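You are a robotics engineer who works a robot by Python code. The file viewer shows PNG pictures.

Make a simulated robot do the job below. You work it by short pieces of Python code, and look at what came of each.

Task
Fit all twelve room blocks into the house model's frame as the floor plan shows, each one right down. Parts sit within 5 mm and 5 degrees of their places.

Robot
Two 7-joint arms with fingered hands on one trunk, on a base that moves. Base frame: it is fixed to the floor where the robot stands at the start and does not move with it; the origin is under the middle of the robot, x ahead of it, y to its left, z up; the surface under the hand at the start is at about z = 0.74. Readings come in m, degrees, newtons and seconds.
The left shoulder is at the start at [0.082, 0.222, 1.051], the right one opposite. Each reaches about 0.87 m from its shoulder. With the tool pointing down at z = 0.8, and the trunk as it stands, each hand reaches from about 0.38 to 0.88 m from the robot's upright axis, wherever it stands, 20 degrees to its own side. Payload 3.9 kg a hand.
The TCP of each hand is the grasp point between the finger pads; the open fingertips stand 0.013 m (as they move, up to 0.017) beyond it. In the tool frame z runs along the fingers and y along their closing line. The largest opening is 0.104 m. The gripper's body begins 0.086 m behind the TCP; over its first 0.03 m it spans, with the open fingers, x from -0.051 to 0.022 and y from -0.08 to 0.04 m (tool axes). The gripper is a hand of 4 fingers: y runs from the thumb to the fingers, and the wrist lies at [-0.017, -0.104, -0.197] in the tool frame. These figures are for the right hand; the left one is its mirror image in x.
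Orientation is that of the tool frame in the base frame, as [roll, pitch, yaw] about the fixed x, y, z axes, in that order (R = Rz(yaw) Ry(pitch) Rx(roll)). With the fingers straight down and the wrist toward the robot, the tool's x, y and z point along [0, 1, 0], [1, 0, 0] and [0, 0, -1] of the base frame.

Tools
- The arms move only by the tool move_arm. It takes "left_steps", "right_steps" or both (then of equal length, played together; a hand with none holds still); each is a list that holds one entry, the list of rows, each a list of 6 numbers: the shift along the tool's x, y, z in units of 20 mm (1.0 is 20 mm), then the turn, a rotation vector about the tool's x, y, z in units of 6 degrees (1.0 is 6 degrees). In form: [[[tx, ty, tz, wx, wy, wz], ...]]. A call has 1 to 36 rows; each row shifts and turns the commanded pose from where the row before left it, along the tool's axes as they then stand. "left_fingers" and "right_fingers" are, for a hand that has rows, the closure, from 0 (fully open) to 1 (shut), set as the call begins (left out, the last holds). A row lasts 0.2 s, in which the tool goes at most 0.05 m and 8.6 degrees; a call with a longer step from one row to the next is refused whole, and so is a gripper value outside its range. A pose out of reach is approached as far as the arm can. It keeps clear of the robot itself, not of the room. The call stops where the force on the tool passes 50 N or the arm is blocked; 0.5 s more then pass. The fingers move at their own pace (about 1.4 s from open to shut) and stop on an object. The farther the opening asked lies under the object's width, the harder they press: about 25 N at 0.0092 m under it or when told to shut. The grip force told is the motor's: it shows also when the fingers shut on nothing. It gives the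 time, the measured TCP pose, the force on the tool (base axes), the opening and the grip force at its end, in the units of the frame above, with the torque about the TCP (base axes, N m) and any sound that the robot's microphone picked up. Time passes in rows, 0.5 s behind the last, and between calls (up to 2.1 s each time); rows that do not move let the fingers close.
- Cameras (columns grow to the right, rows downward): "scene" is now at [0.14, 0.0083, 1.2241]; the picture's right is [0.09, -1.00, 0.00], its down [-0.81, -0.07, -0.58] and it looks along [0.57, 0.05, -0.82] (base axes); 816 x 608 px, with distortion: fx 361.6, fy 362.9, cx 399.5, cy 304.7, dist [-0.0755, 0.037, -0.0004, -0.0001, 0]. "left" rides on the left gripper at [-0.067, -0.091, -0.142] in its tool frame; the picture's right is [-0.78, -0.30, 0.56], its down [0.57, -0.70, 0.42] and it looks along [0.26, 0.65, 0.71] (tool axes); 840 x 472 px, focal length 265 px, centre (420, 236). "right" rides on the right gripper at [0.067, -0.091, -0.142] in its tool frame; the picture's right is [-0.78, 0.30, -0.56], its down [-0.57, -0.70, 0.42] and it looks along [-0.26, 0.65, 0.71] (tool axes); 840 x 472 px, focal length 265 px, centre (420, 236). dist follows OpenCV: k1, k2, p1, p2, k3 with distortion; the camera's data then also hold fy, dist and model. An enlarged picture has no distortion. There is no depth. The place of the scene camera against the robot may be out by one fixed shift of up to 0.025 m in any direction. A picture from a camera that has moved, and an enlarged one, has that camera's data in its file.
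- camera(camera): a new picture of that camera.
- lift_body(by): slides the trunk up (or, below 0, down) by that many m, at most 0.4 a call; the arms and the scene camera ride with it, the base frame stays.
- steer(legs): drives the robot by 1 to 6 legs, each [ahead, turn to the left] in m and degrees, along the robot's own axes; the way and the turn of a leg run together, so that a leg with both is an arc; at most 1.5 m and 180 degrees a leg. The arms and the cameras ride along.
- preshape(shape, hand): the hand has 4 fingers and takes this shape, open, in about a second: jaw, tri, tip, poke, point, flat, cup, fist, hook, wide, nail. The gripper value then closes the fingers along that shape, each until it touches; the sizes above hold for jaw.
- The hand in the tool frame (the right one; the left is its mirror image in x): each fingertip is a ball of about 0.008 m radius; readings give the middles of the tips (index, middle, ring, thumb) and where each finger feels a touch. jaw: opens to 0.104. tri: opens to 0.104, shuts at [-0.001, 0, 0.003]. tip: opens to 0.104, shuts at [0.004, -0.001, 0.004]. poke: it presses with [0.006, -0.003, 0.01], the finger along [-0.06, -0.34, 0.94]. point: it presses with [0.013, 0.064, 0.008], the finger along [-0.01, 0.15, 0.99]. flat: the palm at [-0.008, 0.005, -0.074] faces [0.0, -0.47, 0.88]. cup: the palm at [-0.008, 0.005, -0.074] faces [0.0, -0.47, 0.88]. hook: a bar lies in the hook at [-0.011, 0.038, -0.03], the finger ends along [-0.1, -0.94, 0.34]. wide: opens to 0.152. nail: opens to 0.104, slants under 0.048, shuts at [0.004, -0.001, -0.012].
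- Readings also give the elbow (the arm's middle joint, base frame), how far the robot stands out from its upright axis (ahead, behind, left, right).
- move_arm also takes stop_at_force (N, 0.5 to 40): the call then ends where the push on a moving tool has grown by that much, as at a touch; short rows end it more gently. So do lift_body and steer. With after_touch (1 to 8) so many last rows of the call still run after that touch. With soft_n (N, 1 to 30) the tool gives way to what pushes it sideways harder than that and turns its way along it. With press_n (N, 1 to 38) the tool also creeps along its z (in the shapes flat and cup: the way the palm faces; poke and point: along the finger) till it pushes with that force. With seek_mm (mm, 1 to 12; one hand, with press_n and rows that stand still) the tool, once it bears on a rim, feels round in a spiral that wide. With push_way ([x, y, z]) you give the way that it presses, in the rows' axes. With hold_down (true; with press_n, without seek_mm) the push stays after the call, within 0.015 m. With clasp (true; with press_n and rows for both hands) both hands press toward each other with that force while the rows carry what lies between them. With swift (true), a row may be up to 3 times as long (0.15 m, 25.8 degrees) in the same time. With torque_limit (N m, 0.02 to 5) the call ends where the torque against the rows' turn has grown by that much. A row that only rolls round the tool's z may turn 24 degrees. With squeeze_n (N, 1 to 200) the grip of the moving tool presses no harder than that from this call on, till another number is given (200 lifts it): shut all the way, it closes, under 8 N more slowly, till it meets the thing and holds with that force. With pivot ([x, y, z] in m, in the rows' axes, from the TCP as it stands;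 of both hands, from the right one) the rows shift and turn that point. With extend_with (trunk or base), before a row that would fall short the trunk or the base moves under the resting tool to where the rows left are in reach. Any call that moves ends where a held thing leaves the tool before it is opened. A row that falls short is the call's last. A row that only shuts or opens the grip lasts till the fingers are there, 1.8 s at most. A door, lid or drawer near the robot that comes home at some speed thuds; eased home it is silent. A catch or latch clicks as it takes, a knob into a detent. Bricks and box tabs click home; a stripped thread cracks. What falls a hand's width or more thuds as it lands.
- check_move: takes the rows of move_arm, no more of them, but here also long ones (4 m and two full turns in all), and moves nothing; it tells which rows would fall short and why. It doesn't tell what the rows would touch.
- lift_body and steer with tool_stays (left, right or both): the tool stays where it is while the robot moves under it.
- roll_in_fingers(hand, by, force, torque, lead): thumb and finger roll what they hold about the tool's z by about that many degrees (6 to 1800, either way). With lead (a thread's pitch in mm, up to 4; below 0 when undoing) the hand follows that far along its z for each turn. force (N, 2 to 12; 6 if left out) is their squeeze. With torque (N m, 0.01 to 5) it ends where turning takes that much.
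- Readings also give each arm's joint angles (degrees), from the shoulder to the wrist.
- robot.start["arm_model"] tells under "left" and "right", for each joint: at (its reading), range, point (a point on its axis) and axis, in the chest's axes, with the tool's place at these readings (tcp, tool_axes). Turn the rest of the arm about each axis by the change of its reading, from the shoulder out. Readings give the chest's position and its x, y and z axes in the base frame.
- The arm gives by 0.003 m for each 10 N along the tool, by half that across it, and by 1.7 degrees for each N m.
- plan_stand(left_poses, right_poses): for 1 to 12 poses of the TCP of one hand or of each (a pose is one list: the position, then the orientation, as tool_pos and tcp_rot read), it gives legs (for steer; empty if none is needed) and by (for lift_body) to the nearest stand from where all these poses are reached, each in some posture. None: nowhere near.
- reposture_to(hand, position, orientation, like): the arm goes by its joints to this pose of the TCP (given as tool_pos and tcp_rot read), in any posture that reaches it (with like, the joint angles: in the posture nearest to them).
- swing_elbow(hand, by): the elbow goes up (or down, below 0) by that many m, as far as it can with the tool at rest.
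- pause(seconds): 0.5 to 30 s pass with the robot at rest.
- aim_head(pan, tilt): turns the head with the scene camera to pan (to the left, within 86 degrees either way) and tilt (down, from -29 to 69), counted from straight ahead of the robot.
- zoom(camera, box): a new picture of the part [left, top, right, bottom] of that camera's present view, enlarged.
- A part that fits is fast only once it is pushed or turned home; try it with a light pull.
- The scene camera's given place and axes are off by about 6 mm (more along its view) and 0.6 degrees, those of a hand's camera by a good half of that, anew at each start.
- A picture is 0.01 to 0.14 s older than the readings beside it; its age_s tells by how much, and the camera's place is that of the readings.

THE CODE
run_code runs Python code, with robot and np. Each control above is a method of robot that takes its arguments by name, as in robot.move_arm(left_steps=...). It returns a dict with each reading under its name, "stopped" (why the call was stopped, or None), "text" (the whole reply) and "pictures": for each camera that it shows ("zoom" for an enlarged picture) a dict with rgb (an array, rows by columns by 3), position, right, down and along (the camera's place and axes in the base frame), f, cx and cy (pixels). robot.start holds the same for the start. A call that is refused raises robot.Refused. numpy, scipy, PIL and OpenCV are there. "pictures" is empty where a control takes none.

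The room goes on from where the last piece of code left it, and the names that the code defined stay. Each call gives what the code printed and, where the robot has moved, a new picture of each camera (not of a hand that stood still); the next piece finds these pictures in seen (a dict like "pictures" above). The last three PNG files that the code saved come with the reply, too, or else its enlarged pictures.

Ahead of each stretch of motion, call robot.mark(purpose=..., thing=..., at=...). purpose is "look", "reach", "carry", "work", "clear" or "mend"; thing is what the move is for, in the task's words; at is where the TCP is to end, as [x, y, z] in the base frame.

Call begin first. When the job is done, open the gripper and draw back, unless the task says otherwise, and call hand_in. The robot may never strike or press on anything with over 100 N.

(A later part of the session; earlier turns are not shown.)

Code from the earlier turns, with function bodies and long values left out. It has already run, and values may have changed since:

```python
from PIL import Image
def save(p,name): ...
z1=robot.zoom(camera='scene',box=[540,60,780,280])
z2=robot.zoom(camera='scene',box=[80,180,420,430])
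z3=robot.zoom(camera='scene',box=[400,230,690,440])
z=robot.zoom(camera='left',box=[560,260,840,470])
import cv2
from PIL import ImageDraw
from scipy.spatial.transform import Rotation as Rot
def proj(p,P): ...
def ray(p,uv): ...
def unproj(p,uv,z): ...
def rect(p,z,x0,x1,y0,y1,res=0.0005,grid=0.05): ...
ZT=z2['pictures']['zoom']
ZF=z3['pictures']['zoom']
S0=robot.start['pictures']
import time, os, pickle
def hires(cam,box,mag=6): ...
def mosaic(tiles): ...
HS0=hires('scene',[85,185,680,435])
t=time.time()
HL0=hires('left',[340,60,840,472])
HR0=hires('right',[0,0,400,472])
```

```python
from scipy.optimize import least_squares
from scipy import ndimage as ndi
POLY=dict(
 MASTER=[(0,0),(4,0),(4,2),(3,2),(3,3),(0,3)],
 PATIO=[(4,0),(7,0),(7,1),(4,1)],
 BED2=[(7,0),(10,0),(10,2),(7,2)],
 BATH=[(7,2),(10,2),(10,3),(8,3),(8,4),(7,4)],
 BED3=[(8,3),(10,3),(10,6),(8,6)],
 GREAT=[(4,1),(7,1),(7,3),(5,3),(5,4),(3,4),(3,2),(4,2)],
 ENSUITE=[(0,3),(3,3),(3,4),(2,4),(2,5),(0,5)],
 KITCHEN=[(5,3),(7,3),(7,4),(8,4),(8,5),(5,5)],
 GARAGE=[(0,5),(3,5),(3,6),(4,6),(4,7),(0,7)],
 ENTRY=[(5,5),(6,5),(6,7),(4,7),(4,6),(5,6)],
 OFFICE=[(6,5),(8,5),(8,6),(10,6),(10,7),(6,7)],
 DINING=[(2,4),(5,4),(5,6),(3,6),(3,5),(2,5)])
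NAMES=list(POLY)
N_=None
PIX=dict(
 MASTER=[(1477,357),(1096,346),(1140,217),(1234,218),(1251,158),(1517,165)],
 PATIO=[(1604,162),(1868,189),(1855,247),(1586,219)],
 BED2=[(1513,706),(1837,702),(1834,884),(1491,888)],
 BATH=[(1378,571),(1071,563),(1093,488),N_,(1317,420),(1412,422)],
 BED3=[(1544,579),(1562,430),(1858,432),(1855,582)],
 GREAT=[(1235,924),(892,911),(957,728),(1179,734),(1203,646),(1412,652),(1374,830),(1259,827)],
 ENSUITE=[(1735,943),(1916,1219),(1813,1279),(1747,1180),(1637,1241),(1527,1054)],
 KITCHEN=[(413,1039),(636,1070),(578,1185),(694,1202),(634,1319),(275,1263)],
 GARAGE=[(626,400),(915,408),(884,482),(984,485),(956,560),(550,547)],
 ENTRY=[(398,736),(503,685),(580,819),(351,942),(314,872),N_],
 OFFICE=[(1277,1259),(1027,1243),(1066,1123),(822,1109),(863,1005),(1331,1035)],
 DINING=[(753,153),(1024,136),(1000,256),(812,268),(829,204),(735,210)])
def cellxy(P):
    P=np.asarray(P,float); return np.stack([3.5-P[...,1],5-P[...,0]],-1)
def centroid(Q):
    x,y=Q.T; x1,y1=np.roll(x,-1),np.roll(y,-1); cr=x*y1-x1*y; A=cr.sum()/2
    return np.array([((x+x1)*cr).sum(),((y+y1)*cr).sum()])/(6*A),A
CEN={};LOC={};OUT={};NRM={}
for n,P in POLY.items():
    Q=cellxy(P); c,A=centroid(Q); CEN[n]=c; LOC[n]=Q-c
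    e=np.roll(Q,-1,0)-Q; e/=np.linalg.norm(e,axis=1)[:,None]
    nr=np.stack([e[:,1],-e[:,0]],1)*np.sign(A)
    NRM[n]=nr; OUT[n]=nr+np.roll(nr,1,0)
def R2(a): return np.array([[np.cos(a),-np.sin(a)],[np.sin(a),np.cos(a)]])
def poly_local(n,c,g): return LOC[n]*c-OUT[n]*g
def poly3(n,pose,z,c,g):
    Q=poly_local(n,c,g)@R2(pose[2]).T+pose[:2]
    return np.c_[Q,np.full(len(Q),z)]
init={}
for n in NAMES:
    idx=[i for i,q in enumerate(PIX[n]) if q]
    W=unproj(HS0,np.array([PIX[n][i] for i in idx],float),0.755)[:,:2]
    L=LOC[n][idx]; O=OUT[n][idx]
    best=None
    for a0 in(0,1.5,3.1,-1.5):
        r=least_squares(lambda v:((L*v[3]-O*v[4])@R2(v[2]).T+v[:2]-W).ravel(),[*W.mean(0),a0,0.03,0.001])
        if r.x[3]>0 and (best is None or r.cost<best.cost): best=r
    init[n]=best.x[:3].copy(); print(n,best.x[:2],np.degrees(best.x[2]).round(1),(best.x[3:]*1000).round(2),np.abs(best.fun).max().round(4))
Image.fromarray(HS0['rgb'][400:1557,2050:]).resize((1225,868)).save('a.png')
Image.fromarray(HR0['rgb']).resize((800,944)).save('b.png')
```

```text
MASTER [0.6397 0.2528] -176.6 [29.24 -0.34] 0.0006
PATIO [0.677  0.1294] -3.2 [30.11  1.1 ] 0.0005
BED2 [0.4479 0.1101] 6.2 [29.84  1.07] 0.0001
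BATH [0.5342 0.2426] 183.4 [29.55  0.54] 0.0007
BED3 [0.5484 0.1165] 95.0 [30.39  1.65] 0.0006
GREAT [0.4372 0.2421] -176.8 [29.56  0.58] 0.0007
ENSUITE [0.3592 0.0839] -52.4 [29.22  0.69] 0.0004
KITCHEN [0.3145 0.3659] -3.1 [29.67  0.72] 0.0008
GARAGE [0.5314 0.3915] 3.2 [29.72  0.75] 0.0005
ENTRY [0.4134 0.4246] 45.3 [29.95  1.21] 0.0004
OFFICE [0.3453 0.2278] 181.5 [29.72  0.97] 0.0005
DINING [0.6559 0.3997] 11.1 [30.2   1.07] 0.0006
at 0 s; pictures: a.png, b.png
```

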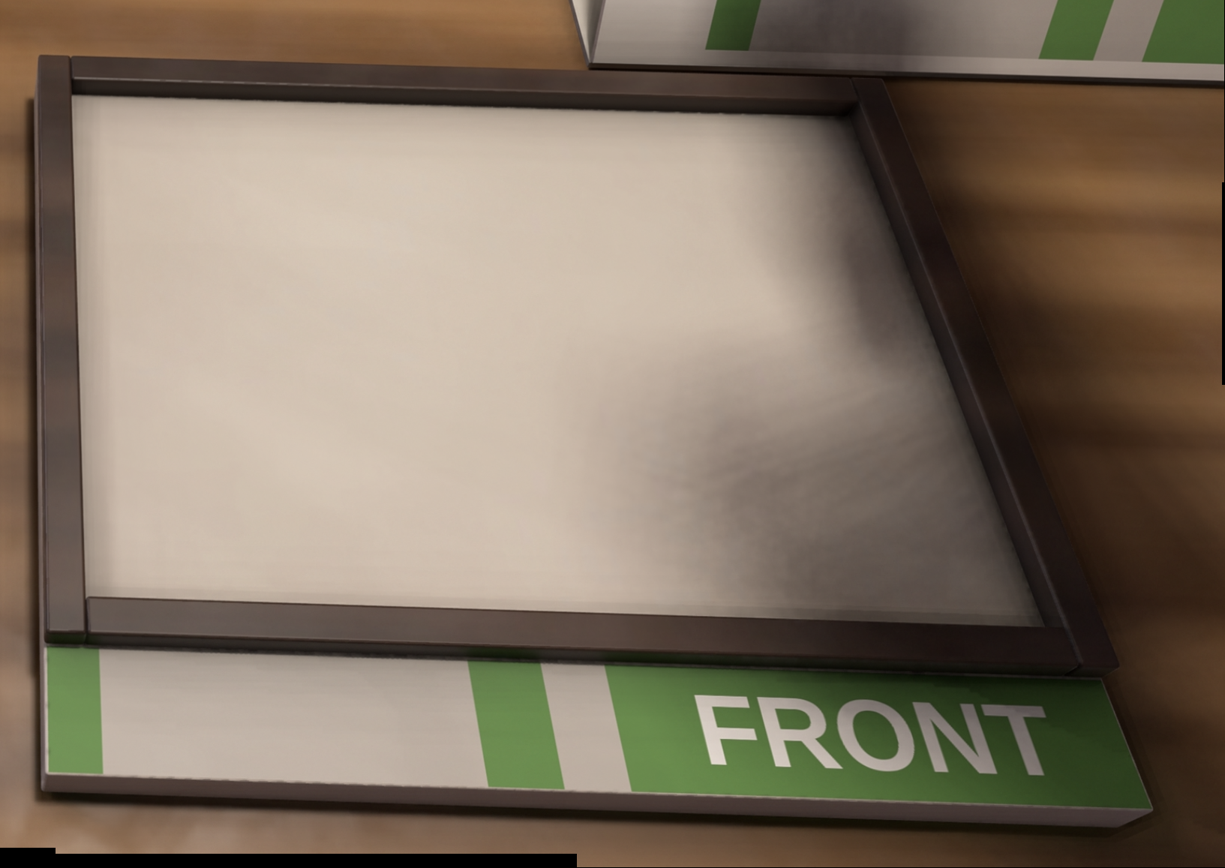

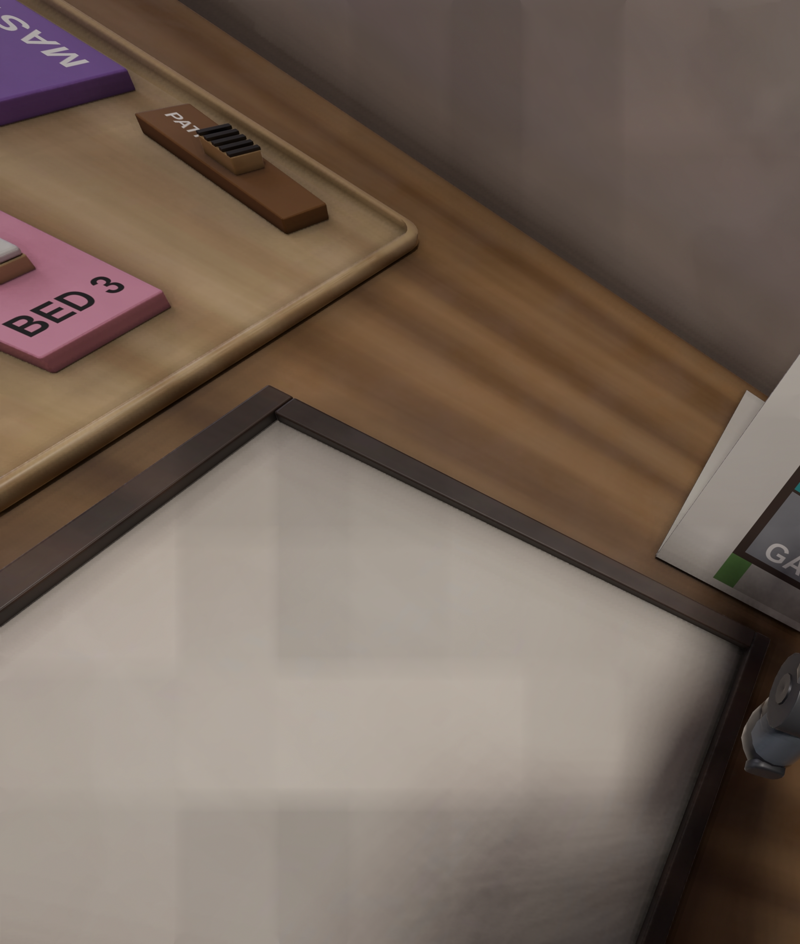

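```python
def corr(p,c):
    # c = [tx,ty,tz,rx,ry,rz] in the camera's own axes
    B=np.stack([p['right'],p['down'],p['along']],1)
    U,_,Vt=np.linalg.svd(B); B=U@Vt
    B2=B@Rot.from_rotvec(c[3:6]).as_matrix()
    q=dict(p); q['position']=p['position']+B@c[:3]; q['right'],q['down'],q['along']=B2.T
    return q
def smooth(p):
    if 'sm' not in p: p['sm']=cv2.GaussianBlur(p['rgb'],(0,0),0.8)
    return p['sm']
def samp(im,uv):
    sh=uv.shape[:-1]; u=uv.reshape(-1,1,2).astype(np.float32) if uv.ndim==2 else uv.reshape(uv.shape[0],-1,2).astype(np.float32)
    return cv2.remap(im,u[...,0],u[...,1],cv2.INTER_LINEAR,borderMode=cv2.BORDER_CONSTANT).astype(float).reshape(*sh,3)
def find_edge(p,q,A,B,inward,R,step=0.002,margin=0.002,ref=None,minG=4.0,tol=0.06):
    """p raw picture, q corrected camera; A,B 3D ends; R search range in m. returns image points"""
    L=np.linalg.norm(B-A); n=max(2,int((L-2*margin)/step))
    ts=np.linspace(margin/L,1-margin/L,n); P=A+(B-A)*ts[:,None]
    if ((P-q['position'])@q['along']).min()<0.03: return np.zeros((0,2))
    uv=proj(q,P); tg=proj(q,B)-proj(q,A); tg/=np.linalg.norm(tg); nr=np.array([tg[1],-tg[0]])
    ui=proj(q,P+inward*0.001)-uv; 
    if (ui@nr).mean()>0: nr=-nr
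    pxmm=q['f']*0.001/np.linalg.norm(P-q['position'],axis=1).mean()
    Rp=max(3,int(np.ceil(R*1000*pxmm))); ex=max(4,int(0.7*pxmm))
    s=np.arange(-Rp-ex-2,Rp+ex+2.01,0.5); im=smooth(p); H,W=im.shape[:2]
    prof=np.mean([samp(im,uv[:,None,:]+s[None,:,None]*nr+k*tg) for k in(-3,-1.5,0,1.5,3)],0)
    G=np.linalg.norm(ndi.gaussian_filter1d(prof,2.0,axis=1,order=1)*2,axis=2)
    out=[]
    for i in range(n):
        e=uv[i]+np.outer([s[0],s[-1]],nr)
        if e.min()<3 or e[:,0].max()>W-4 or e[:,1].max()>H-4 or prof[i].sum(1).min()<1: continue
        g=G[i]; c=[j for j in range(1,len(s)-1) if abs(s[j])<=Rp and g[j]>=g[j-1] and g[j]>g[j+1] and g[j]>minG]
        if ref is not None:
            ok=[]
            for j in c:
                col=prof[i,max(0,j-2*ex-2)]
                if np.linalg.norm(col/col.sum()-ref/ref.sum())<tol and 0.45<col.sum()/ref.sum()<1.7: ok.append(j)
            c=ok
        if not c: continue
        gm=max(g[j] for j in c); j=[j for j in c if g[j]>=(0.5 if ref is not None else 1)*gm][0]
        d=0.5*(g[j-1]-g[j+1])/(g[j-1]-2*g[j]+g[j+1])
        out.append(uv[i]+(s[j]+0.5*d)*nr)
    return np.array(out).reshape(-1,2)
def line_res(q,A,B,pts):
    a=proj(q,A); b=proj(q,B); t=(b-a)/np.linalg.norm(b-a)
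    dist=np.linalg.norm((A+B)/2-q['position'])
    return ((pts-a)@np.array([t[1],-t[0]]))*dist/q['f']*1000   # about mm
def frame_pts(F):
    x,y,a,hx,hy,w,zt,zb=F
    sg=np.array([[1,1],[1,-1],[-1,-1],[-1,1]])
    def mk(ex,z): return np.c_[(sg*[hx+ex,hy+ex])@R2(a).T+[x,y],np.full(4,z)]
    return mk(0,zt),mk(w,zt),mk(0,zb)
# first: manual points
sL=3000/2107
LP=dict(BED2=[(893,1070),(1148,887),(1350,1052),(1051,1249)],BED3=[(703,826),(908,667),(1043,778),(812,946)],
 ENSUITE=[(1327,1170),(1929,1385),(1904,1533),(1660,1435),(1630,1583),(1257,1405)],
 MASTER=[(590,819),(358,988),(311,884),(360,845),(339,795),(491,677)],PATIO=[(542,630),(725,509),(759,554),(572,674)],
 GREAT=[(874,1414),(607,1561),N_,(666,1261),(621,1173),(770,1076),(897,1254),(811,1307)],
 OFFICE=[N_,N_,N_,N_,(660,1674),(1064,1486)])
RP=dict(PATIO=[(164,104),(327,205),(285,221),(136,114)],BED3=[N_,N_,(164,291),(49,360)],MASTER=[(128,72),N_,N_,N_,N_,N_])
FS=[('i',0,(72,79)),('i',1,(858,101)),('i',3,(87,597)),('o',0,(38,55)),('o',1,(884,80)),('o',2,(1119,665)),('o',3,(45,632)),('b',0,(73,96)),('b',1,(851,115))]
FL=[('o',0,(1160,551))]
FR=[('o',0,(270,386)),('b',0,(279,420)),('b',1,(741,650))]
def unpack(v):
    return dict(cs=v[0:6],cl=v[6:12],cr=v[12:18],z=v[18],c=v[19],g=v[20],F=v[21:29],pose={n:v[29+3*i:32+3*i] for i,n in enumerate(NAMES)})
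PRI=np.r_[[.015]*3,[.008]*3,[.0025]*3,[.005]*3,[.0025]*3,[.005]*3]
def res0(v):
    M=unpack(v); r=[v[:18]/PRI]
    fp=dict(zip('iob',frame_pts(M['F'])))
    for p,c,D,FD,fn in((HS0,M['cs'],PIX,FS,None),(HL0,M['cl'],LP,FL,sL),(HR0,M['cr'],RP,FR,3)):
        q=corr(p,c)
        for n,pp in D.items():
            idx=[i for i,a in enumerate(pp) if a]
            r.append(((proj(q,poly3(n,M['pose'][n],M['z'],M['c'],M['g'])[idx])-np.array([pp[i] for i in idx])*(fn or 1))/2).ravel())
        for k,i,uv in FD:
            uv=np.array(uv)*fn if fn else np.array(uv)/0.75+[2050,400]
            r.append((proj(q,fp[k][i])-uv)/2)
    return np.concatenate(r)
v0=np.r_[np.zeros(18),0.755,0.03,0.001,[0.45,-0.16,0.06,0.106,0.151,0.012,0.76,0.75],np.concatenate([init[n] for n in NAMES])]
r=least_squares(res0,v0,loss='soft_l1',x_scale=0.01); v1=r.x; M=unpack(v1)
print(np.sqrt(np.mean(r.fun**2)),np.abs(r.fun).max())
for k,x in M.items(): print(k,x)
```

```text
26.548951644971467 268.54821835003327
cs [ 0.0036 -0.014  -0.0021 -0.0064  0.0036 -0.0074]
cl [ 0.0003  0.0001  0.0059  0.0069 -0.0012 -0.0079]
cr [ 0.0007  0.0006 -0.0037 -0.0087 -0.001  -0.0028]
z 0.7468225849898941
c 0.030436095193990365
g 0.0008313210436367918
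F [ 0.4743 -0.1743  0.0647  0.1067  0.1524  0.0125  0.7581  0.7504]
pose {'MASTER': array([ 0.6615,  0.2554, -3.0657]), 'PATIO': array([ 0.6991,  0.1288, -0.0434]), 'BED2': array([0.4652, 0.1083, 0.1198]), 'BATH': array([0.5526, 0.2446, 3.2113]), 'BED3': array([0.5688, 0.1151, 1.659 ]), 'GREAT': array([ 0.453 ,  0.244 , -3.0786]), 'ENSUITE': array([ 0.3741,  0.0809, -0.9128]), 'KITCHEN': array([ 0.326 ,  0.3709, -0.0503]), 'GARAGE': array([0.5482, 0.397 , 0.063 ]), 'ENTRY': array([0.427 , 0.4309, 0.7943]), 'OFFICE': array([0.3586, 0.2291, 3.1738]), 'DINING': array([0.6751, 0.4054, 0.2026])}
at 0 s; pictures: none, as the robot has not moved
```

```python
LP['BED3']=[(812,946),(703,826),(908,667),(1043,778)]
r=least_squares(res0,v0,loss='soft_l1',x_scale=0.01); v1=r.x; M=unpack(v1)
print(np.sqrt(np.mean(r.fun**2)),np.abs(r.fun).max())
for k,x in M.items():
    if k!='pose': print(k,x)
from matplotlib.path import Path
```

```text
17.485069882250045 268.97117600677257
cs [ 0.0034 -0.014  -0.0024 -0.0071  0.0034 -0.0074]
cl [ 0.0002 -0.      0.0061  0.0057 -0.0009 -0.0069]
cr [ 0.0007  0.0008 -0.0037 -0.0087 -0.0014 -0.003 ]
z 0.7464096789420498
c 0.030467536173078413
g 0.0008207508967828756
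F [ 0.4741 -0.1743  0.0649  0.1068  0.1525  0.0125  0.7576  0.7499]
Traceback (most recent call last):
  File "code7", line 7, in <module>
    from matplotlib.path import Path
ModuleNotFoundError: No module named 'matplotlib'
at 0 s; pictures: none, as the robot has not moved
```

```python
fp=dict(zip('iob',frame_pts(M['F'])))
for nm,p,c,D,FD,fn in(('S',HS0,M['cs'],PIX,FS,None),('L',HL0,M['cl'],LP,FL,sL),('R',HR0,M['cr'],RP,FR,3)):
    q=corr(p,c)
    for n,pp in D.items():
        idx=[i for i,a in enumerate(pp) if a]
        e=proj(q,poly3(n,M['pose'][n],M['z'],M['c'],M['g'])[idx])-np.array([pp[i] for i in idx])*(fn or 1)
        if np.abs(e).max()>4: print(nm,n,e.round(0).tolist())
    for k,i,uv in FD:
        uv=np.array(uv)*fn if fn else np.array(uv)/0.75+[2050,400]
        print(nm,k,i,(proj(q,fp[k][i])-uv).round(1))
```

```text
S MASTER [[0.0, -5.0], [1.0, -2.0], [1.0, -1.0], [-1.0, 0.0], [1.0, -1.0], [-1.0, -3.0]]
S i 0 [-0.7  1.3]
S i 1 [1.9 1.6]
S i 3 [-1.4 -2.7]
S o 0 [1.4 0. ]
S o 1 [-2.7 -1.7]
S o 2 [2.6 1.8]
S o 3 [ 2.1 -0.5]
S b 0 [-4.2 -4.1]
S b 1 [-1.4  0. ]
L ENSUITE [[0.0, -0.0], [-1.0, -1.0], [-1.0, 2.0], [2.0, -2.0], [-1.0, 0.0], [4.0, 1.0]]
L MASTER [[0.0, -6.0], [0.0, 2.0], [-0.0, -0.0], [3.0, -2.0], [-1.0, 2.0], [-2.0, -4.0]]
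L PATIO [[2.0, 1.0], [-0.0, 1.0], [0.0, -3.0], [-4.0, 3.0]]
L GREAT [[-1.0, 4.0], [1.0, 3.0], [7.0, -0.0], [1.0, -1.0], [2.0, -1.0], [-3.0, -1.0], [-9.0, -1.0]]
L o 0 [0.3 0.6]
R PATIO [[76.0, -1.0], [2.0, -1.0], [-0.0, -2.0], [-0.0, 2.0]]
R BED3 [[8.0, 1.0], [-3.0, -4.0]]
R MASTER [[-538.0, 130.0]]
R o 0 [ 2.5 -0.2]
R b 0 [-1.8  1.2]
R b 1 [-0.5 -0.5]
at 0 s; pictures: none, as the robot has not moved
```

```python
RP['PATIO'][0]=(189,104); RP['MASTER']=[N_]*5+[(128,72)]
r=least_squares(res0,v0,loss='soft_l1',x_scale=0.01); v1=r.x; M=unpack(v1)
print(np.sqrt(np.mean(r.fun**2)),np.abs(r.fun).max())
def topcolor(p,q,P3):
    ins=[]
    for i in range(len(P3)):
        A,B=P3[i],P3[(i+1)%len(P3)]
        ins.append(A+(B-A)*np.linspace(.1,.9,12)[:,None])
    return ins
def inward3(n,pose): 
    v=-NRM[n]@R2(pose[2]).T; return np.c_[v,np.zeros(len(v))]
REF={}
def block_ref(p,q,n,P3,inw):
    pts=np.concatenate([P3[i]+(P3[(i+1)%len(P3)]-P3[i])*np.linspace(.15,.85,12)[:,None]+inw[i]*0.0025 for i in range(len(P3))])
    uv=proj(q,pts); H,W=p['rgb'].shape[:2]
    ok=(uv.min(1)>2)&(uv[:,0]<W-2)&(uv[:,1]<H-2)
    if ok.sum()<5: return None
    col=samp(smooth(p),uv[ok]); col=col[col.sum(1)>5]
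    if len(col)<5: return None
    if n in REF:
        r0=REF[n]; d=np.linalg.norm(col/col.sum(1)[:,None]-r0/r0.sum(),axis=1); k=col.sum(1)/r0.sum()
        good=(d<0.07)&(k>0.45)&(k<1.6)
        if good.sum()<4: return None
        col=col[good]
    return np.median(col,0)
def block_obs(p,q,n,P3,inw,R):
    ref=block_ref(p,q,n,P3,inw)
    if ref is None: return []
    o=[]
    for i in range(len(P3)):
        pts=find_edge(p,q,P3[i],P3[(i+1)%len(P3)],inw[i],R,ref=ref,minG=2.0,tol=0.05)
        if len(pts)>=3: o.append((i,pts))
    return o
qs=corr(HS0,M['cs'])
for n in NAMES:
    REF[n]=block_ref(HS0,qs,n,poly3(n,M['pose'][n],M['z'],M['c'],M['g']),inward3(n,M['pose'][n]))
print({n:REF[n].round() .tolist() for n in NAMES})
def frame_obs(p,q,F,R,which=None):
    I,O,B=frame_pts(F); ctr=np.r_[F[:2],F[6]]; o=[]
    for i in range(4):
        j=(i+1)%4; mid=(I[i]+I[j])/2; inw=ctr-mid; inw[2]=0; inw/=np.linalg.norm(inw)
        facing=(q['position']-mid)@inw>0
        L=[]
        if facing:
            if (q['position']-mid)@inw>0.03: L.append(('b',B,inw))
        else: L.append(('i',I,inw))
        if (q['position']-(O[i]+O[j])/2)@inw>0: L.append(('o',O,inw))
        for k,E,w in L:
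            if which is not None and (k,i) not in which: continue
            pts=find_edge(p,q,E[i],E[j],w,R,step=0.004,margin=0.006,minG=2.5)
            if len(pts)>=3: o.append((k,i,pts))
    return o
VIEWS0=[(HS0,'cs'),(HL0,'cl'),(HR0,'cr')]
def gather(M,R):
    obs=[]
    for vi,(p,ck) in enumerate(VIEWS0):
        q=corr(p,M[ck])
        for n in NAMES:
            for i,pts in block_obs(p,q,n,poly3(n,M['pose'][n],M['z'],M['c'],M['g']),inward3(n,M['pose'][n]),R): obs.append((vi,n,i,pts))
        for k,i,pts in frame_obs(p,q,M['F'],R): obs.append((vi,k,i,pts))
    return obs
def res1(v,obs,split=False):
    M=unpack(v); r=[v[:18]/PRI]
    E=dict(zip('iob',frame_pts(M['F']))); E.update({n:poly3(n,M['pose'][n],M['z'],M['c'],M['g']) for n in NAMES})
    Q=[corr(p,M[ck]) for p,ck in VIEWS0]
    for vi,n,i,pts in obs:
        r.append(line_res(Q[vi],E[n][i],E[n][(i+1)%len(E[n])],pts)/0.3)
    return r if split else np.concatenate(r)
v=v1
for R in(0.002,0.001):
    obs=gather(unpack(v),R)
    r=least_squares(res1,v,args=(obs,),loss='cauchy',x_scale=0.01,max_nfev=25); v=r.x
    print(len(r.fun),np.median(np.abs(r.fun))*0.3)
M=unpack(v); v2=v
for k,x in M.items(): print(k,x)
rr=res1(v,obs,True)[1:]
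for (vi,n,i,pts),e in zip(obs,rr):
    if abs(np.median(e))*0.3>0.25 or len(n)==1: print(vi,n,i,len(pts),(np.median(e)*0.3).round(2),(np.std(e)*.3).round(2))
```

```text
0.8747228552080417 4.383055686831767
{'MASTER': [108.0, 75.0, 127.0], 'PATIO': [109.0, 72.0, 45.0], 'BED2': [75.0, 108.0, 171.0], 'BATH': [202.0, 192.0, 186.0], 'BED3': [214.0, 144.0, 161.0], 'GREAT': [208.0, 122.0, 52.0], 'ENSUITE': [66.0, 150.0, 149.0], 'KITCHEN': [181.0, 148.0, 48.0], 'GARAGE': [108.0, 103.0, 106.0], 'ENTRY': [77.0, 74.0, 79.0], 'OFFICE': [71.0, 132.0, 76.0], 'DINING': [144.0, 59.0, 58.0]}
3828 0.10074949897868707
3804 0.05401509105295236
cs [-0.0801 -0.1081  0.2511 -0.0102  0.0007 -0.0101]
cl [ 0.0189  0.002   0.1051  0.0009  0.0005 -0.0068]
cr [-0.226  -0.1082  0.0009 -0.0066 -0.0139  0.0037]
z 0.9189530279233804
c 0.010134413096419574
g 0.0002568275463930717
F [0.472  0.0502 0.0679 0.0355 0.0507 0.0042 0.9226 0.9197]
pose {'MASTER': array([ 0.5333,  0.1932, -3.0744]), 'PATIO': array([ 0.5465,  0.1512, -0.0514]), 'BED2': array([0.4688, 0.1442, 0.1213]), 'BATH': array([0.4975, 0.1896, 3.2091]), 'BED3': array([0.503 , 0.1465, 1.6739]), 'GREAT': array([ 0.4646,  0.1893, -3.0732]), 'ENSUITE': array([ 0.4386,  0.135 , -0.9099]), 'KITCHEN': array([ 0.4222,  0.2316, -0.0457]), 'GARAGE': array([0.4959, 0.2404, 0.0699]), 'ENTRY': array([0.4556, 0.2518, 0.7905]), 'OFFICE': array([0.4332, 0.1844, 3.1754]), 'DINING': array([0.538 , 0.2431, 0.1945])}
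0 b 0 72 -0.01 0.04
0 o 0 78 0.04 0.1
0 b 1 48 0.11 0.08
0 o 1 39 -0.11 0.12
0 i 2 72 0.0 0.01
0 i 3 49 0.0 0.03
1 ENSUITE 0 42 -0.33 0.16
1 b 0 54 0.06 0.07
1 o 0 54 0.05 0.02
1 i 3 45 0.01 0.05
2 BED3 3 6 0.38 0.25
2 b 0 72 -0.08 0.02
2 o 0 75 -0.08 0.09
2 b 1 20 -0.17 0.08
2 o 1 5 0.2 0.01
2 b 3 29 0.01 0.09
2 o 3 27 0.11 0.19
at 0 s; pictures: none, as the robot has not moved
```

```python
def line_px(q,A,B,pts):
    a,b=proj(q,np.array([A,B])); t=(b-a)/np.linalg.norm(b-a)
    return ((pts-a)@np.array([t[1],-t[0]]))/q['f']
def condense(pts,tolpx=1.2):
    """robust line through the points -> two end points"""
    if len(pts)<3: return None
    best=None; n=len(pts); rng=np.random.default_rng(0)
    for it in range(40):
        i,j=rng.choice(n,2,replace=False); t=pts[j]-pts[i]; L=np.linalg.norm(t)
        if L<1e-6: continue
        d=np.abs((pts-pts[i])@np.array([t[1],-t[0]])/L); sc=np.clip(1-(d/tolpx)**2,0,None).sum()
        if best is None or sc>best[0]: best=(sc,d<tolpx)
    P=pts[best[1]]
    if len(P)<3: return None
    m=P.mean(0); t=np.linalg.svd(P-m)[2][0]; s=((P-m)@t).std()
    return np.array([m-t*s*1.3,m+t*s*1.3]),len(P)
def cond_obs(obs,views,dist):
    out=[]
    for vi,n,i,pts in obs:
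        c=condense(pts)
        if c is None or c[1]<4: continue
        out.append((vi,n,i,c[0],min(1,c[1]/10)**.5*dist[vi]/0.00025))
    return out
def rob(e): return e/np.sqrt(np.sqrt(1+e*e/1.5**2))
def res1(v,obs,split=False):
    M=unpack(v); r=[v[:18]/PRI]
    E=dict(zip('iob',frame_pts(M['F']))); E.update({n:poly3(n,M['pose'][n],M['z'],M['c'],M['g']) for n in NAMES})
    Q=[corr(p,M[ck]) for p,ck in VIEWS0]
    for vi,n,i,pts,w in obs:
        e=line_px(Q[vi],E[n][i],E[n][(i+1)%len(E[n])],pts)*w
        r.append(e if split else rob(e))
    return r if split else np.concatenate(r)
v=v1
for R in(0.002,0.001):
    obs=cond_obs(gather(unpack(v),R),VIEWS0,[0.55,0.42,0.45])
    r=least_squares(res1,v,args=(obs,),x_scale=0.01,max_nfev=25); v=r.x
    print(len(r.fun),np.median(np.abs(r.fun))*0.25)
M=unpack(v); v2=v; OBS0=obs
for k,x in M.items(): print(k,x)
sd=np.sqrt(np.diag(np.linalg.inv(r.jac.T@r.jac))); print(sd[:32])
rr=res1(v,obs,True)[1:]
for (vi,n,i,pts,w),e in zip(obs,rr):
    if abs(e).max()*0.25>0.4 or len(n)==1: print(vi,n,i,(e*0.25).round(2))
```

```text
298 0.1390796507405785
290 0.1437280347590293
cs [ 0.0046 -0.0174 -0.0051 -0.0103 -0.0001 -0.0098]
cl [-0.0011 -0.0016  0.004   0.0012 -0.0015 -0.0057]
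cr [ 0.0001  0.0031 -0.0034 -0.0027 -0.005   0.0028]
z 0.7500946922146633
c 0.030450610687038627
g 0.0007815248563016562
F [ 0.4736 -0.1726  0.0684  0.1063  0.1521  0.013   0.761   0.7527]
pose {'MASTER': array([ 0.658 ,  0.2569, -3.0751]), 'PATIO': array([ 0.6977,  0.1307, -0.0518]), 'BED2': array([0.464 , 0.1097, 0.1208]), 'BATH': array([0.5505, 0.2462, 3.2088]), 'BED3': array([0.5665, 0.1168, 1.6739]), 'GREAT': array([ 0.4514,  0.2453, -3.0735]), 'ENSUITE': array([ 0.3734,  0.082 , -0.9086]), 'KITCHEN': array([ 0.324 ,  0.3727, -0.0445]), 'GARAGE': array([0.5457, 0.3989, 0.0696]), 'ENTRY': array([0.4242, 0.4332, 0.7916]), 'OFFICE': array([0.3571, 0.2306, 3.1756]), 'DINING': array([0.6723, 0.407 , 0.1891])}
[0.0021 0.0024 0.003  0.0009 0.002  0.0026 0.0022 0.0022 0.0018 0.002  0.0016 0.0023 0.0023 0.002  0.0019 0.0021 0.0023 0.0023 0.0043 0.0003 0.     0.002
 0.0024 0.0032 0.0011 0.0016 0.0004 0.0042 0.0043 0.0033 0.0035 0.0037]
0 GREAT 1 [-0.46 -0.41]
0 ENSUITE 2 [0.29 0.43]
0 GARAGE 4 [-0.57 -0.59]
0 ENTRY 0 [ 0.07 -0.65]
0 ENTRY 2 [-0.46 -0.81]
0 OFFICE 0 [-0.45 -0.34]
0 OFFICE 2 [-0.49  0.11]
0 OFFICE 3 [-0.17 -0.53]
0 DINING 0 [-0.55 -0.  ]
0 DINING 1 [-0.46 -0.07]
0 b 0 [-0.03 -0.05]
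0 o 0 [0.18 0.1 ]
0 b 1 [-0.01  0.49]
0 o 1 [-0.58  0.07]
0 i 2 [ 0.05 -0.05]
0 i 3 [-0.27 -0.08]
1 BED2 2 [-0.59 -0.3 ]
1 GREAT 0 [-0.46 -0.23]
1 GREAT 7 [-0.48 -0.31]
1 ENSUITE 0 [-1.18 -1.34]
1 ENSUITE 3 [-0.19  0.47]
1 ENSUITE 4 [-0.51 -0.5 ]
1 ENTRY 0 [-0.85 -0.86]
1 ENTRY 4 [-0.66 -0.73]
1 b 0 [ 0.35 -0.3 ]
1 o 0 [ 0.08 -0.39]
1 i 3 [0.03 0.16]
2 PATIO 2 [-0.56 -0.72]
2 b 0 [0.22 0.19]
2 o 0 [-0.16 -0.14]
2 b 1 [-0.14  0.03]
2 b 3 [-0.04 -0.36]
2 o 3 [0.13 0.11]
at 0 s; pictures: none, as the robot has not moved
```

```python
def resfix(v,obs): return np.r_[res1(v,obs),(v[19]-0.030)/0.00002]
r=least_squares(resfix,v2,args=(OBS0,),x_scale=0.01,max_nfev=25); v3=r.x; M=unpack(v3)
for k,x in M.items(): print(k,x)
def localview(p,q,pose,z,half=0.04,res=0.00025,ctr=(0,0)):
    s=np.arange(half,-half,-res); X,Y=np.meshgrid(s+ctr[0],s+ctr[1],indexing='ij')
    W=np.stack([X,Y],-1)@R2(pose[2]).T+pose[:2]
    uv=proj(q,np.concatenate([W,np.full(X.shape+(1,),z)],-1)).astype(np.float32)
    return cv2.remap(p['rgb'],uv[...,0],uv[...,1],cv2.INTER_LINEAR)
qs=corr(HS0,M['cs']); ql=corr(HL0,M['cl'])
tiles=[]
for n in NAMES:
    im=localview(HS0,qs,M['pose'][n],M['z'],half=0.03,res=0.0002).copy()
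    for k in range(-20,21,10):
        col=(255,255,0) if k==0 else (0,255,255)
        for m in range(-20,21,10): cv2.circle(im,(150+5*k,150+5*m),1,(255,255,0) if k==0==m else (0,255,255),-1)
    cv2.putText(im,n,(2,14),0,0.5,(255,255,255)); tiles.append(im)
Image.fromarray(np.vstack([np.hstack(tiles[i*4:i*4+4]) for i in range(3)])).save('a.png')
```

```text
cs [ 0.0052 -0.0194 -0.0017 -0.0103  0.0001 -0.0098]
cl [ 0.0006 -0.0031  0.0036  0.0015 -0.0013 -0.0058]
cr [-0.0017  0.002  -0.0043 -0.0029 -0.0055  0.0028]
z 0.7555597137815872
c 0.030001739961702936
g 0.0007584005267407646
F [ 0.4727 -0.1705  0.0683  0.1048  0.1499  0.0128  0.7662  0.7581]
pose {'MASTER': array([ 0.6545,  0.2528, -3.0752]), 'PATIO': array([ 0.6935,  0.1284, -0.052 ]), 'BED2': array([0.4632, 0.1078, 0.1207]), 'BATH': array([0.5485, 0.2423, 3.2086]), 'BED3': array([0.5643, 0.1147, 1.6738]), 'GREAT': array([ 0.4509,  0.2414, -3.0736]), 'ENSUITE': array([ 0.374 ,  0.0805, -0.9089]), 'KITCHEN': array([ 0.3252,  0.367 , -0.0447]), 'GARAGE': array([0.5438, 0.3928, 0.0695]), 'ENTRY': array([0.4241, 0.4266, 0.7915]), 'OFFICE': array([0.3578, 0.2269, 3.1755]), 'DINING': array([0.6685, 0.4007, 0.1889])}
at 0 s; pictures: a.png
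```

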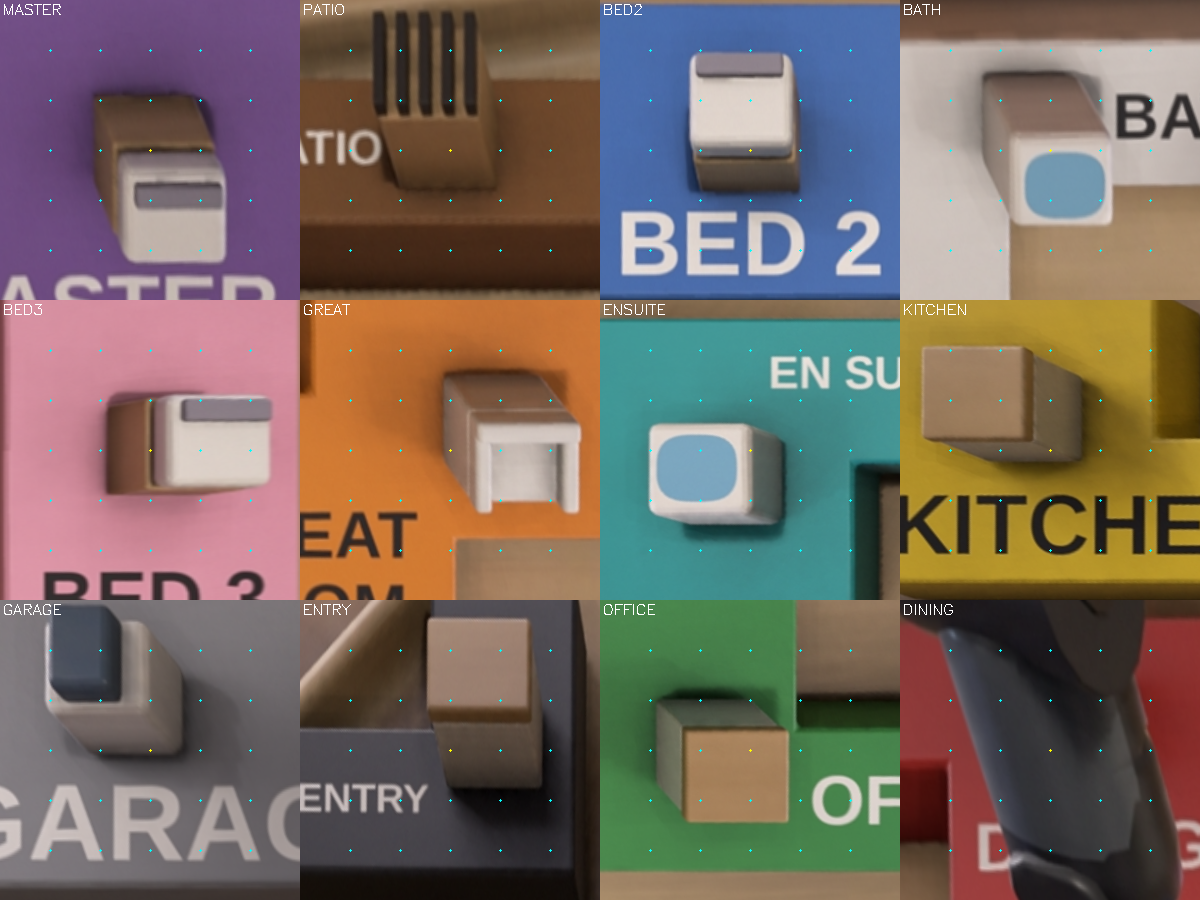

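```python
KPX=dict(MASTER=(173,213),PATIO=(425,58),BED2=(741,100),BATH=(1061,180),BED3=(218,441),GREAT=(528,468),ENSUITE=(700,470),KITCHEN=(974,393),ENTRY=(478,663),OFFICE=(735,775))
KNOB={}
for i,n in enumerate(NAMES):
    if n not in KPX: continue
    u,v_=KPX[n]; u-=300*(i%4); v_-=300*(i//4)
    l=np.array([150-v_,150-u])*0.0002; ps=M['pose'][n]
    W=np.r_[R2(ps[2])@l+ps[:2],M['z']]; c=qs['position']
    Wt=c+(W-c)*(M['z']+0.016-c[2])/(M['z']-c[2])
    KNOB[n]=R2(-ps[2])@(Wt[:2]-ps[:2]); print(n,(KNOB[n]*1000).round(1),'plan mm',((KNOB[n]+CEN[n]*0.03)*1000).round(1))
KNOB['GARAGE']=np.array([0.007,0.0038]); KNOB['DINING']=np.array([0.006,-0.003])
AM=robot.start['arm_model']
def fk(hand,qd,all=False):
    m=AM[hand]; R=np.eye(3); t=np.zeros(3); pts=[];ax=[]
    for i in range(7):
        a=np.array(m['axis'][i]); a/=np.linalg.norm(a); p=np.array(m['point'][i])
        pts.append(R@p+t); ax.append(R@a)
        th=np.radians(qd[i]-m['at'][i]); K=np.array([[0,-a[2],a[1]],[a[2],0,-a[0]],[-a[1],a[0],0]])
        Ri=np.eye(3)+np.sin(th)*K+(1-np.cos(th))*K@K
        t=R@(p-Ri@p)+t; R=R@Ri
    T=R@np.array(m['tcp'])+t; A=R@np.array(m['tool_axes']).T
    return (T,A,np.array(pts),np.array(ax)) if all else (T,A)
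def Rdown(head):  # head: heading of the tool's y in degrees, 0 = ahead
    return Rot.from_euler('xyz',[180,0,90+head],degrees=True).as_matrix()
def ik(hand,pos,R,q0,chest,it=60,center=0.05):
    rg=np.array(AM[hand]['range']); q=np.array(q0,float); mid=rg.mean(1); hw=(rg[:,1]-rg[:,0])/2
    for k in range(it):
        T,A,P,X=fk(hand,q,True)
        e=np.r_[pos-chest-T,0.3*Rot.from_matrix(R@A.T).as_rotvec()]
        J=np.r_[np.cross(X,T-P).T,0.3*X.T]
        Ji=J.T@np.linalg.inv(J@J.T+1e-5*np.eye(6))
        u=(q-mid)/hw; g=-center*u**7*6*(k<it-8)
        dq=Ji@e+(np.eye(7)-Ji@J)@g
        dq*=min(1,0.3/np.abs(dq).max())
        q=np.clip(q+np.degrees(dq),rg[:,0],rg[:,1])
    T,A=fk(hand,q); err=np.linalg.norm(pos-chest-T)+0.2*np.linalg.norm(Rot.from_matrix(R@A.T).as_rotvec())
    return q,err,np.minimum(q-rg[:,0],rg[:,1]-q).min()
def target_pose(n,F=None):
    F=M['F'] if F is None else F
    return np.r_[R2(F[2])@(CEN[n]*0.03)+F[:2],F[2]]
def knob_w(n,pose): return R2(pose[2])@KNOB[n]+pose[:2]
def yawrange(hand,xy,z,dz):
    ch=np.array([0,0,1.0468+dz]); p=np.r_[xy,z]; ok={}
    for sg in(1,-1):
        q=AM[hand]['at']
        for h in range(0,181,15):
            q,e,mg=ik(hand,p,Rdown(sg*h),q,ch,it=40 if h==0 else 20); ok[sg*h]=e<0.002 and mg>2
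    return ''.join(('|' if ok[h] else ':') if h%90==0 else ('#' if ok[h] else '.') for h in range(180,-181,-15))
for dz in(0,0.12):
    print('trunk',dz,' headings +180 .. -180')
    for n in NAMES:
        a=knob_w(n,M['pose'][n]); b=knob_w(n,target_pose(n))
        print('%-8s'%n,a.round(2),b.round(2),'L',yawrange('left',a,0.79,dz),yawrange('left',b,0.79,dz),'R',yawrange('right',a,0.79,dz),yawrange('right',b,0.79,dz))
```

```text
MASTER [4.9 2.7] plan mm [67.7 96.8]
PATIO [ 0.1 -0.2] plan mm [ 90.1 -15.2]
BED2 [-0.9 -0.4] plan mm [  74.1 -105.4]
BATH [7.8 4.9] plan mm [ 30.3 -92.6]
BED3 [-0.5  0.8] plan mm [ -30.5 -119.2]
GREAT [ 6.9 -7.9] plan mm [40.2 -6.2]
ENSUITE [-6.3  2.4] plan mm [-18.3 113.4]
KITCHEN [5.9 2.4] plan mm [-12.1 -36.6]
ENTRY [ 0.6 -8.9] plan mm [-79.4 -13.9]
OFFICE [ 2.1 10.1] plan mm [-77.9 -69.9]
trunk 0  headings +180 .. -180
MASTER   [0.65 0.25] [ 0.53 -0.07] L :..###|#####|#####|##...: :....#|#####|#####|#####| R :.....:.####:.....:.....: |#####|#####|#####|.....:
PATIO    [0.69 0.13] [ 0.56 -0.18] L :.....|#####|#####|.....: :.....:.####|#####|##...: R :.....:#####|##...:.....: |#####|#####|#####|#....:
BED2     [0.46 0.11] [ 0.55 -0.27] L :.....:.####|#####|#####| :.....:....#|#####|.....: R |#####|#####|#####|.....: |#####|#####|#####|#....:
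BATH     [0.54 0.24] [ 0.51 -0.26] L :....#|#####|#####|#####| :.....:...##|#####|##...: R :...##|#####|##...:.....: |#####|#####|#####|.....:
BED3     [0.56 0.11] [ 0.45 -0.29] L :....#|#####|#####|#####| :.....:...##|#####|###..: R :..###|#####|#####|.....: |#####|#####|###.#:.....:
GREAT    [0.44 0.25] [ 0.51 -0.17] L :.....:#..#.:.####|#####| :.....:#####|#####|####.: R :.####|#####|###..:.....: |#####|#####|#####|.....:
ENSUITE  [0.37 0.09] [ 0.45 -0.06] L :.....:..###:.....|#####| :.....|#####|#####|#####| R |#####|#####:###.#:.....: |#####|#####|..#..:.....:
KITCHEN  [0.33 0.37] [ 0.46 -0.21] L :.....|#....:..###|#####| :.....:#####|#####|#####: R :..###|#####:.....:.....: |#####|#####|####.:.....:
GARAGE   [0.55 0.4 ] [ 0.4  -0.08] L :..###|#####|#####|#####| :.....:#.###|#####|#####| R :.....:.....:.....:.....: |#####|#...#|###..:.....:
ENTRY    [0.43 0.42] [ 0.39 -0.19] L :...##|#####|#####|#####| :.....:#####|#####|#####| R :.....:.#...:.....:.....: |#####|#....:.###.:.....:
OFFICE   [0.36 0.22] [ 0.4  -0.25] L :.....:##...:.....|#####| :.....:.####|#####|#####| R |#####|#####|####.:.....: |#####|##...:.####:.....:
DINING   [0.67 0.4 ] [ 0.43 -0.14] L :...##|#####|####.:.....: :.....:#####|#####|#####| R :.....:.....:.....:.....: |#####|###..|####.:.....:
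trunk 0.12  headings +180 .. -180
MASTER   [0.65 0.25] [ 0.53 -0.07] L :...##|#####|#####|.....: :.....:..###|#####|####.: R :.....:.....:.....:.....: |#####|#####|#####:.....:
PATIO    [0.69 0.13] [ 0.56 -0.18] L :.....:#####|#####:.....: :.....:..###|#####|#....: R :.....:..###|#....:.....: |#####|#####|#####|#...#:
BED2     [0.46 0.11] [ 0.55 -0.27] L :.....:#####|#####|#####| :.....:.....|#####:.....: R |#####|#####|###..:.....: |#####|#####|#####|#####|
BATH     [0.54 0.24] [ 0.51 -0.26] L |....#|#####|#####|#####| :.....:....#|#####|#....: R :....#|#####|#....:.....: |#####|#####|#####|#....:
BED3     [0.56 0.11] [ 0.45 -0.29] L :.....|#####|#####|#####| :.....:.....|#####|##...: R :...##|#####|#####:.....: |#####|#####|#####|#....:
GREAT    [0.44 0.25] [ 0.51 -0.17] L :....#|#####|#####|#####| :.....:.####|#####|###..: R :..###|#####|##...:.....: |#####|#####|#####|.....:
ENSUITE  [0.37 0.09] [ 0.45 -0.06] L :.....:#####|#####|#####| :.....:...##|#####|#####| R |#####|#####|###..:.....: |#####|#####|#####:.....:
KITCHEN  [0.33 0.37] [ 0.46 -0.21] L :...##|#####|#####|#####| :.....:..###|#####|####.: R :....#|###..:.....:.....: |#####|#####|#####|.....:
GARAGE   [0.55 0.4 ] [ 0.4  -0.08] L |#####|#####|#####|#####| :.....:..###|#####|#####| R :.....:.....:.....:.....: |#####|#####|#####:.....:
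ENTRY    [0.43 0.42] [ 0.39 -0.19] L |#####|#####|#####|#####| :.....:.####|#####|#####| R :.....:.....:.....:.....: |#####|#####|#####|.....:
OFFICE   [0.36 0.22] [ 0.4  -0.25] L :.....|#####:..###|#####| :.....:...##|#####|####.: R |#####|#####|#....:.....: |#####|#####|#####|#....:
DINING   [0.67 0.4 ] [ 0.43 -0.14] L :....#|#####|####.:.....: :.....:...##|#####|#####| R :.....:.....:.....:.....: |#####|#####|#####:.....:
at 0 s; pictures: none, as the robot has not moved
```

```python
def best_ik(hand,xy,z,h,dz,q0=None):
    ch=np.array([0,0,1.0468+dz]); p=np.r_[xy,z]; q=AM[hand]['at']
    q,e,mg=ik(hand,p,Rdown(0),q,ch,it=30)
    for hh in np.linspace(0,h,5)[1:]: q,e,mg=ik(hand,p,Rdown(hh),q,ch,it=25,center=0.15)
    return q,e,mg
def wrap(a): return (a+180)%360-180
OPT=dict(MASTER=[(90,-90)],ENSUITE=[(0,0),(-90,-90)],GARAGE=[(0,0),(-90,-90)],DINING=[(0,0),(-90,-90)],GREAT=[(90,-90)],PATIO=[(0,0),(-90,-90)],BED2=[(0,0),(-90,-90)],BATH=[(90,-90)],KITCHEN=[(0,0),(-90,-90)],ENTRY=[(0,0),(-90,-90)],BED3=[(0,0),(-90,-90)],OFFICE=[(90,-90)])
for n in NAMES:
    for _,hp in OPT[n]:
        h1=hp+np.degrees(M['F'][2]); h0=hp+np.degrees(M['pose'][n][2]); h0=wrap(h0)
        s='%-8s %4.0f %4.0f '%(n,h0,h1)
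        for dz in(0.04,0.08,0.12,0.16):
            o=[]
            for xy,h,z in((knob_w(n,M['pose'][n]),h0,0.77),(knob_w(n,M['pose'][n]),h0,0.82),(knob_w(n,target_pose(n)),h1,0.77),(knob_w(n,target_pose(n)),h1,0.82)):
                q,e,mg=best_ik('left',xy,z,h,dz); o.append('%2.0f'%mg if e<0.002 else ' x')
            s+=' | '+' '.join(o)
        print(s)
```

```text
MASTER     94  -86  | 21 22 47 44 | 11 22 51 46 | 17  8 55 50 | 21 16 52 54
PATIO      -3    4  | 52 50 31 35 | 55 52 28 32 | 55 54 24 29 | 51 56 20 25
PATIO     -93  -86  | 29 32 38 41 |  x 33 35 39 |  x  x 32 36 |  x  x 27 33
BED2        7    4  | 13  5 11 15 | 19 11  6 12 | 24 17  x  7 | 29 22  x  2
BED2      -83  -86  | 21 18 20 24 | 24 20 15 21 | 28 23  x 16 | 33 27  x  6
BATH       94  -86  |  8  9 29 32 |  7  8 26 30 |  9  9 23 27 | 13  9 17 24
BED3       96    4  |  4  7 11 15 |  3  4  8 12 |  3  3  4  9 |  7  2  x  5
BED3        6  -86  | 27 22 28 31 | 32 25 25 29 | 38 30 22 26 | 44 36 18 23
GREAT      94  -86  |  2  x 46 48 |  5  1 43 46 |  8  4 40 44 | 11  7 37 41
ENSUITE   -52    4  |  1  x 22 17 |  5  x 25 21 |  8  4 24 25 | 14  7 32 22
ENSUITE  -142  -86  | 22 19 26 23 | 25 21 30 25 | 29 24 34 29 | 34 28 40 33
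KITCHEN    -3    4  |  x  x 29 32 |  1  x 26 29 |  6  x 23 27 | 12  5 19 24
KITCHEN   -93  -86  | 21 19 43 46 | 24 20 41 44 | 28 23 38 42 | 32 27 35 39
GARAGE      4    4  | 31 27 17 13 | 35 30 20 16 | 40 34 24 21 | 45 39 27 23
GARAGE    -86  -86  | 31 29 19 15 | 33 31 23 18 | 34 32 27 22 | 35 34 33 26
ENTRY      45    4  | 14  8 27 30 | 20 13 24 27 | 25 18 22 25 | 31 24 21 23
ENTRY     -45  -86  | 27 25 35 31 | 31 27 39 34 | 35 30 43 37 | 39 34 41 42
OFFICE     92  -86  |  2  x 39 42 |  5  1 36 40 |  9  4 34 37 | 12  8 31 34
DINING     11    4  | 54 52 27 28 | 58 54 25 27 | 62 57 23 26 | 63 61 27 24
DINING    -79  -86  |  x  x 33 30 |  x  x 37 32 |  x  x 42 36 |  x  x 47 40
at 0 s; pictures: none, as the robot has not moved
```

```python
def poseR(rd,hand): return np.array(rd[hand+'_tool_pos']),Rot.from_euler('xyz',rd[hand+'_tcp_rot'],degrees=True).as_matrix()
CAMT={}
for hnd in('left','right'):
    T,A=poseR(robot.start,hnd); p=S0[hnd]
    CAMT[hnd]=(A.T@(p['position']-T),A.T@np.stack([p['right'],p['down'],p['along']],1)); print(hnd,CAMT[hnd])
def camat(hand,T,A):
    t,B=CAMT[hand]; B=A@B
    return dict(position=T+A@t,right=B[:,0],down=B[:,1],along=B[:,2],f=265.3,cx=420,cy=236)
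I,O,B=frame_pts(M['F'])
for T in([0.50,-0.50,0.88],[0.52,-0.48,0.90],[0.48,-0.48,0.90]):
    for h in(50,65,80):
        c=camat('right',np.array(T),Rdown(h)); q,e,mg=best_ik('right',T[:2],T[2],h,0.10)
        print(T,h,c['position'].round(2),proj(c,O).round(0).tolist(),round(e,4),round(mg))
# plan board: foot corners
print(unproj(qs,np.array([592,66.])/0.75+[2050,400],0.745), unproj(corr(S0['right'],M['cr']),np.array([522,378.]),0.745))
```

```text
left (array([-0.066 , -0.0898, -0.1438]), array([[-0.7763,  0.5711,  0.2666],
       [-0.2951, -0.7032,  0.6468],
       [ 0.5569,  0.4233,  0.7145]]))
right (array([ 0.066 , -0.0909, -0.1409]), array([[-0.7754, -0.5738, -0.2636],
       [ 0.2978, -0.7002,  0.6489],
       [-0.5569,  0.4246,  0.7138]]))
[0.5, -0.5, 0.88] 50 [ 0.39 -0.53  1.02] [[343.0, 27.0], [398.0, 182.0], [174.0, 166.0], [158.0, -57.0]] 0.0 40
[0.5, -0.5, 0.88] 65 [ 0.4  -0.55  1.02] [[407.0, 69.0], [427.0, 203.0], [237.0, 149.0], [277.0, -9.0]] 0.0 33
[0.5, -0.5, 0.88] 80 [ 0.42 -0.58  1.02] [[456.0, 110.0], [451.0, 229.0], [291.0, 146.0], [358.0, 35.0]] 0.0 26
[0.52, -0.48, 0.9] 50 [ 0.41 -0.51  1.04] [[330.0, 40.0], [382.0, 200.0], [143.0, 196.0], [136.0, -39.0]] 0.0 40
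[0.52, -0.48, 0.9] 65 [ 0.42 -0.53  1.04] [[393.0, 78.0], [409.0, 217.0], [206.0, 169.0], [257.0, 2.0]] 0.0 33
[0.52, -0.48, 0.9] 80 [ 0.44 -0.56  1.04] [[443.0, 116.0], [431.0, 239.0], [262.0, 158.0], [341.0, 42.0]] 0.0 26
[0.48, -0.48, 0.9] 50 [ 0.37 -0.51  1.04] [[352.0, 50.0], [406.0, 202.0], [204.0, 200.0], [181.0, -19.0]] 0.0 40
[0.48, -0.48, 0.9] 65 [ 0.38 -0.53  1.04] [[410.0, 88.0], [431.0, 224.0], [253.0, 182.0], [286.0, 19.0]] 0.0 34
[0.48, -0.48, 0.9] 80 [ 0.4  -0.56  1.04] [[457.0, 127.0], [452.0, 250.0], [297.0, 177.0], [360.0, 57.0]] 0.0 27
[ 0.6157 -0.224   0.745 ] [ 0.6502 -0.6441  0.745 ]
at 0 s; pictures: none, as the robot has not moved
```

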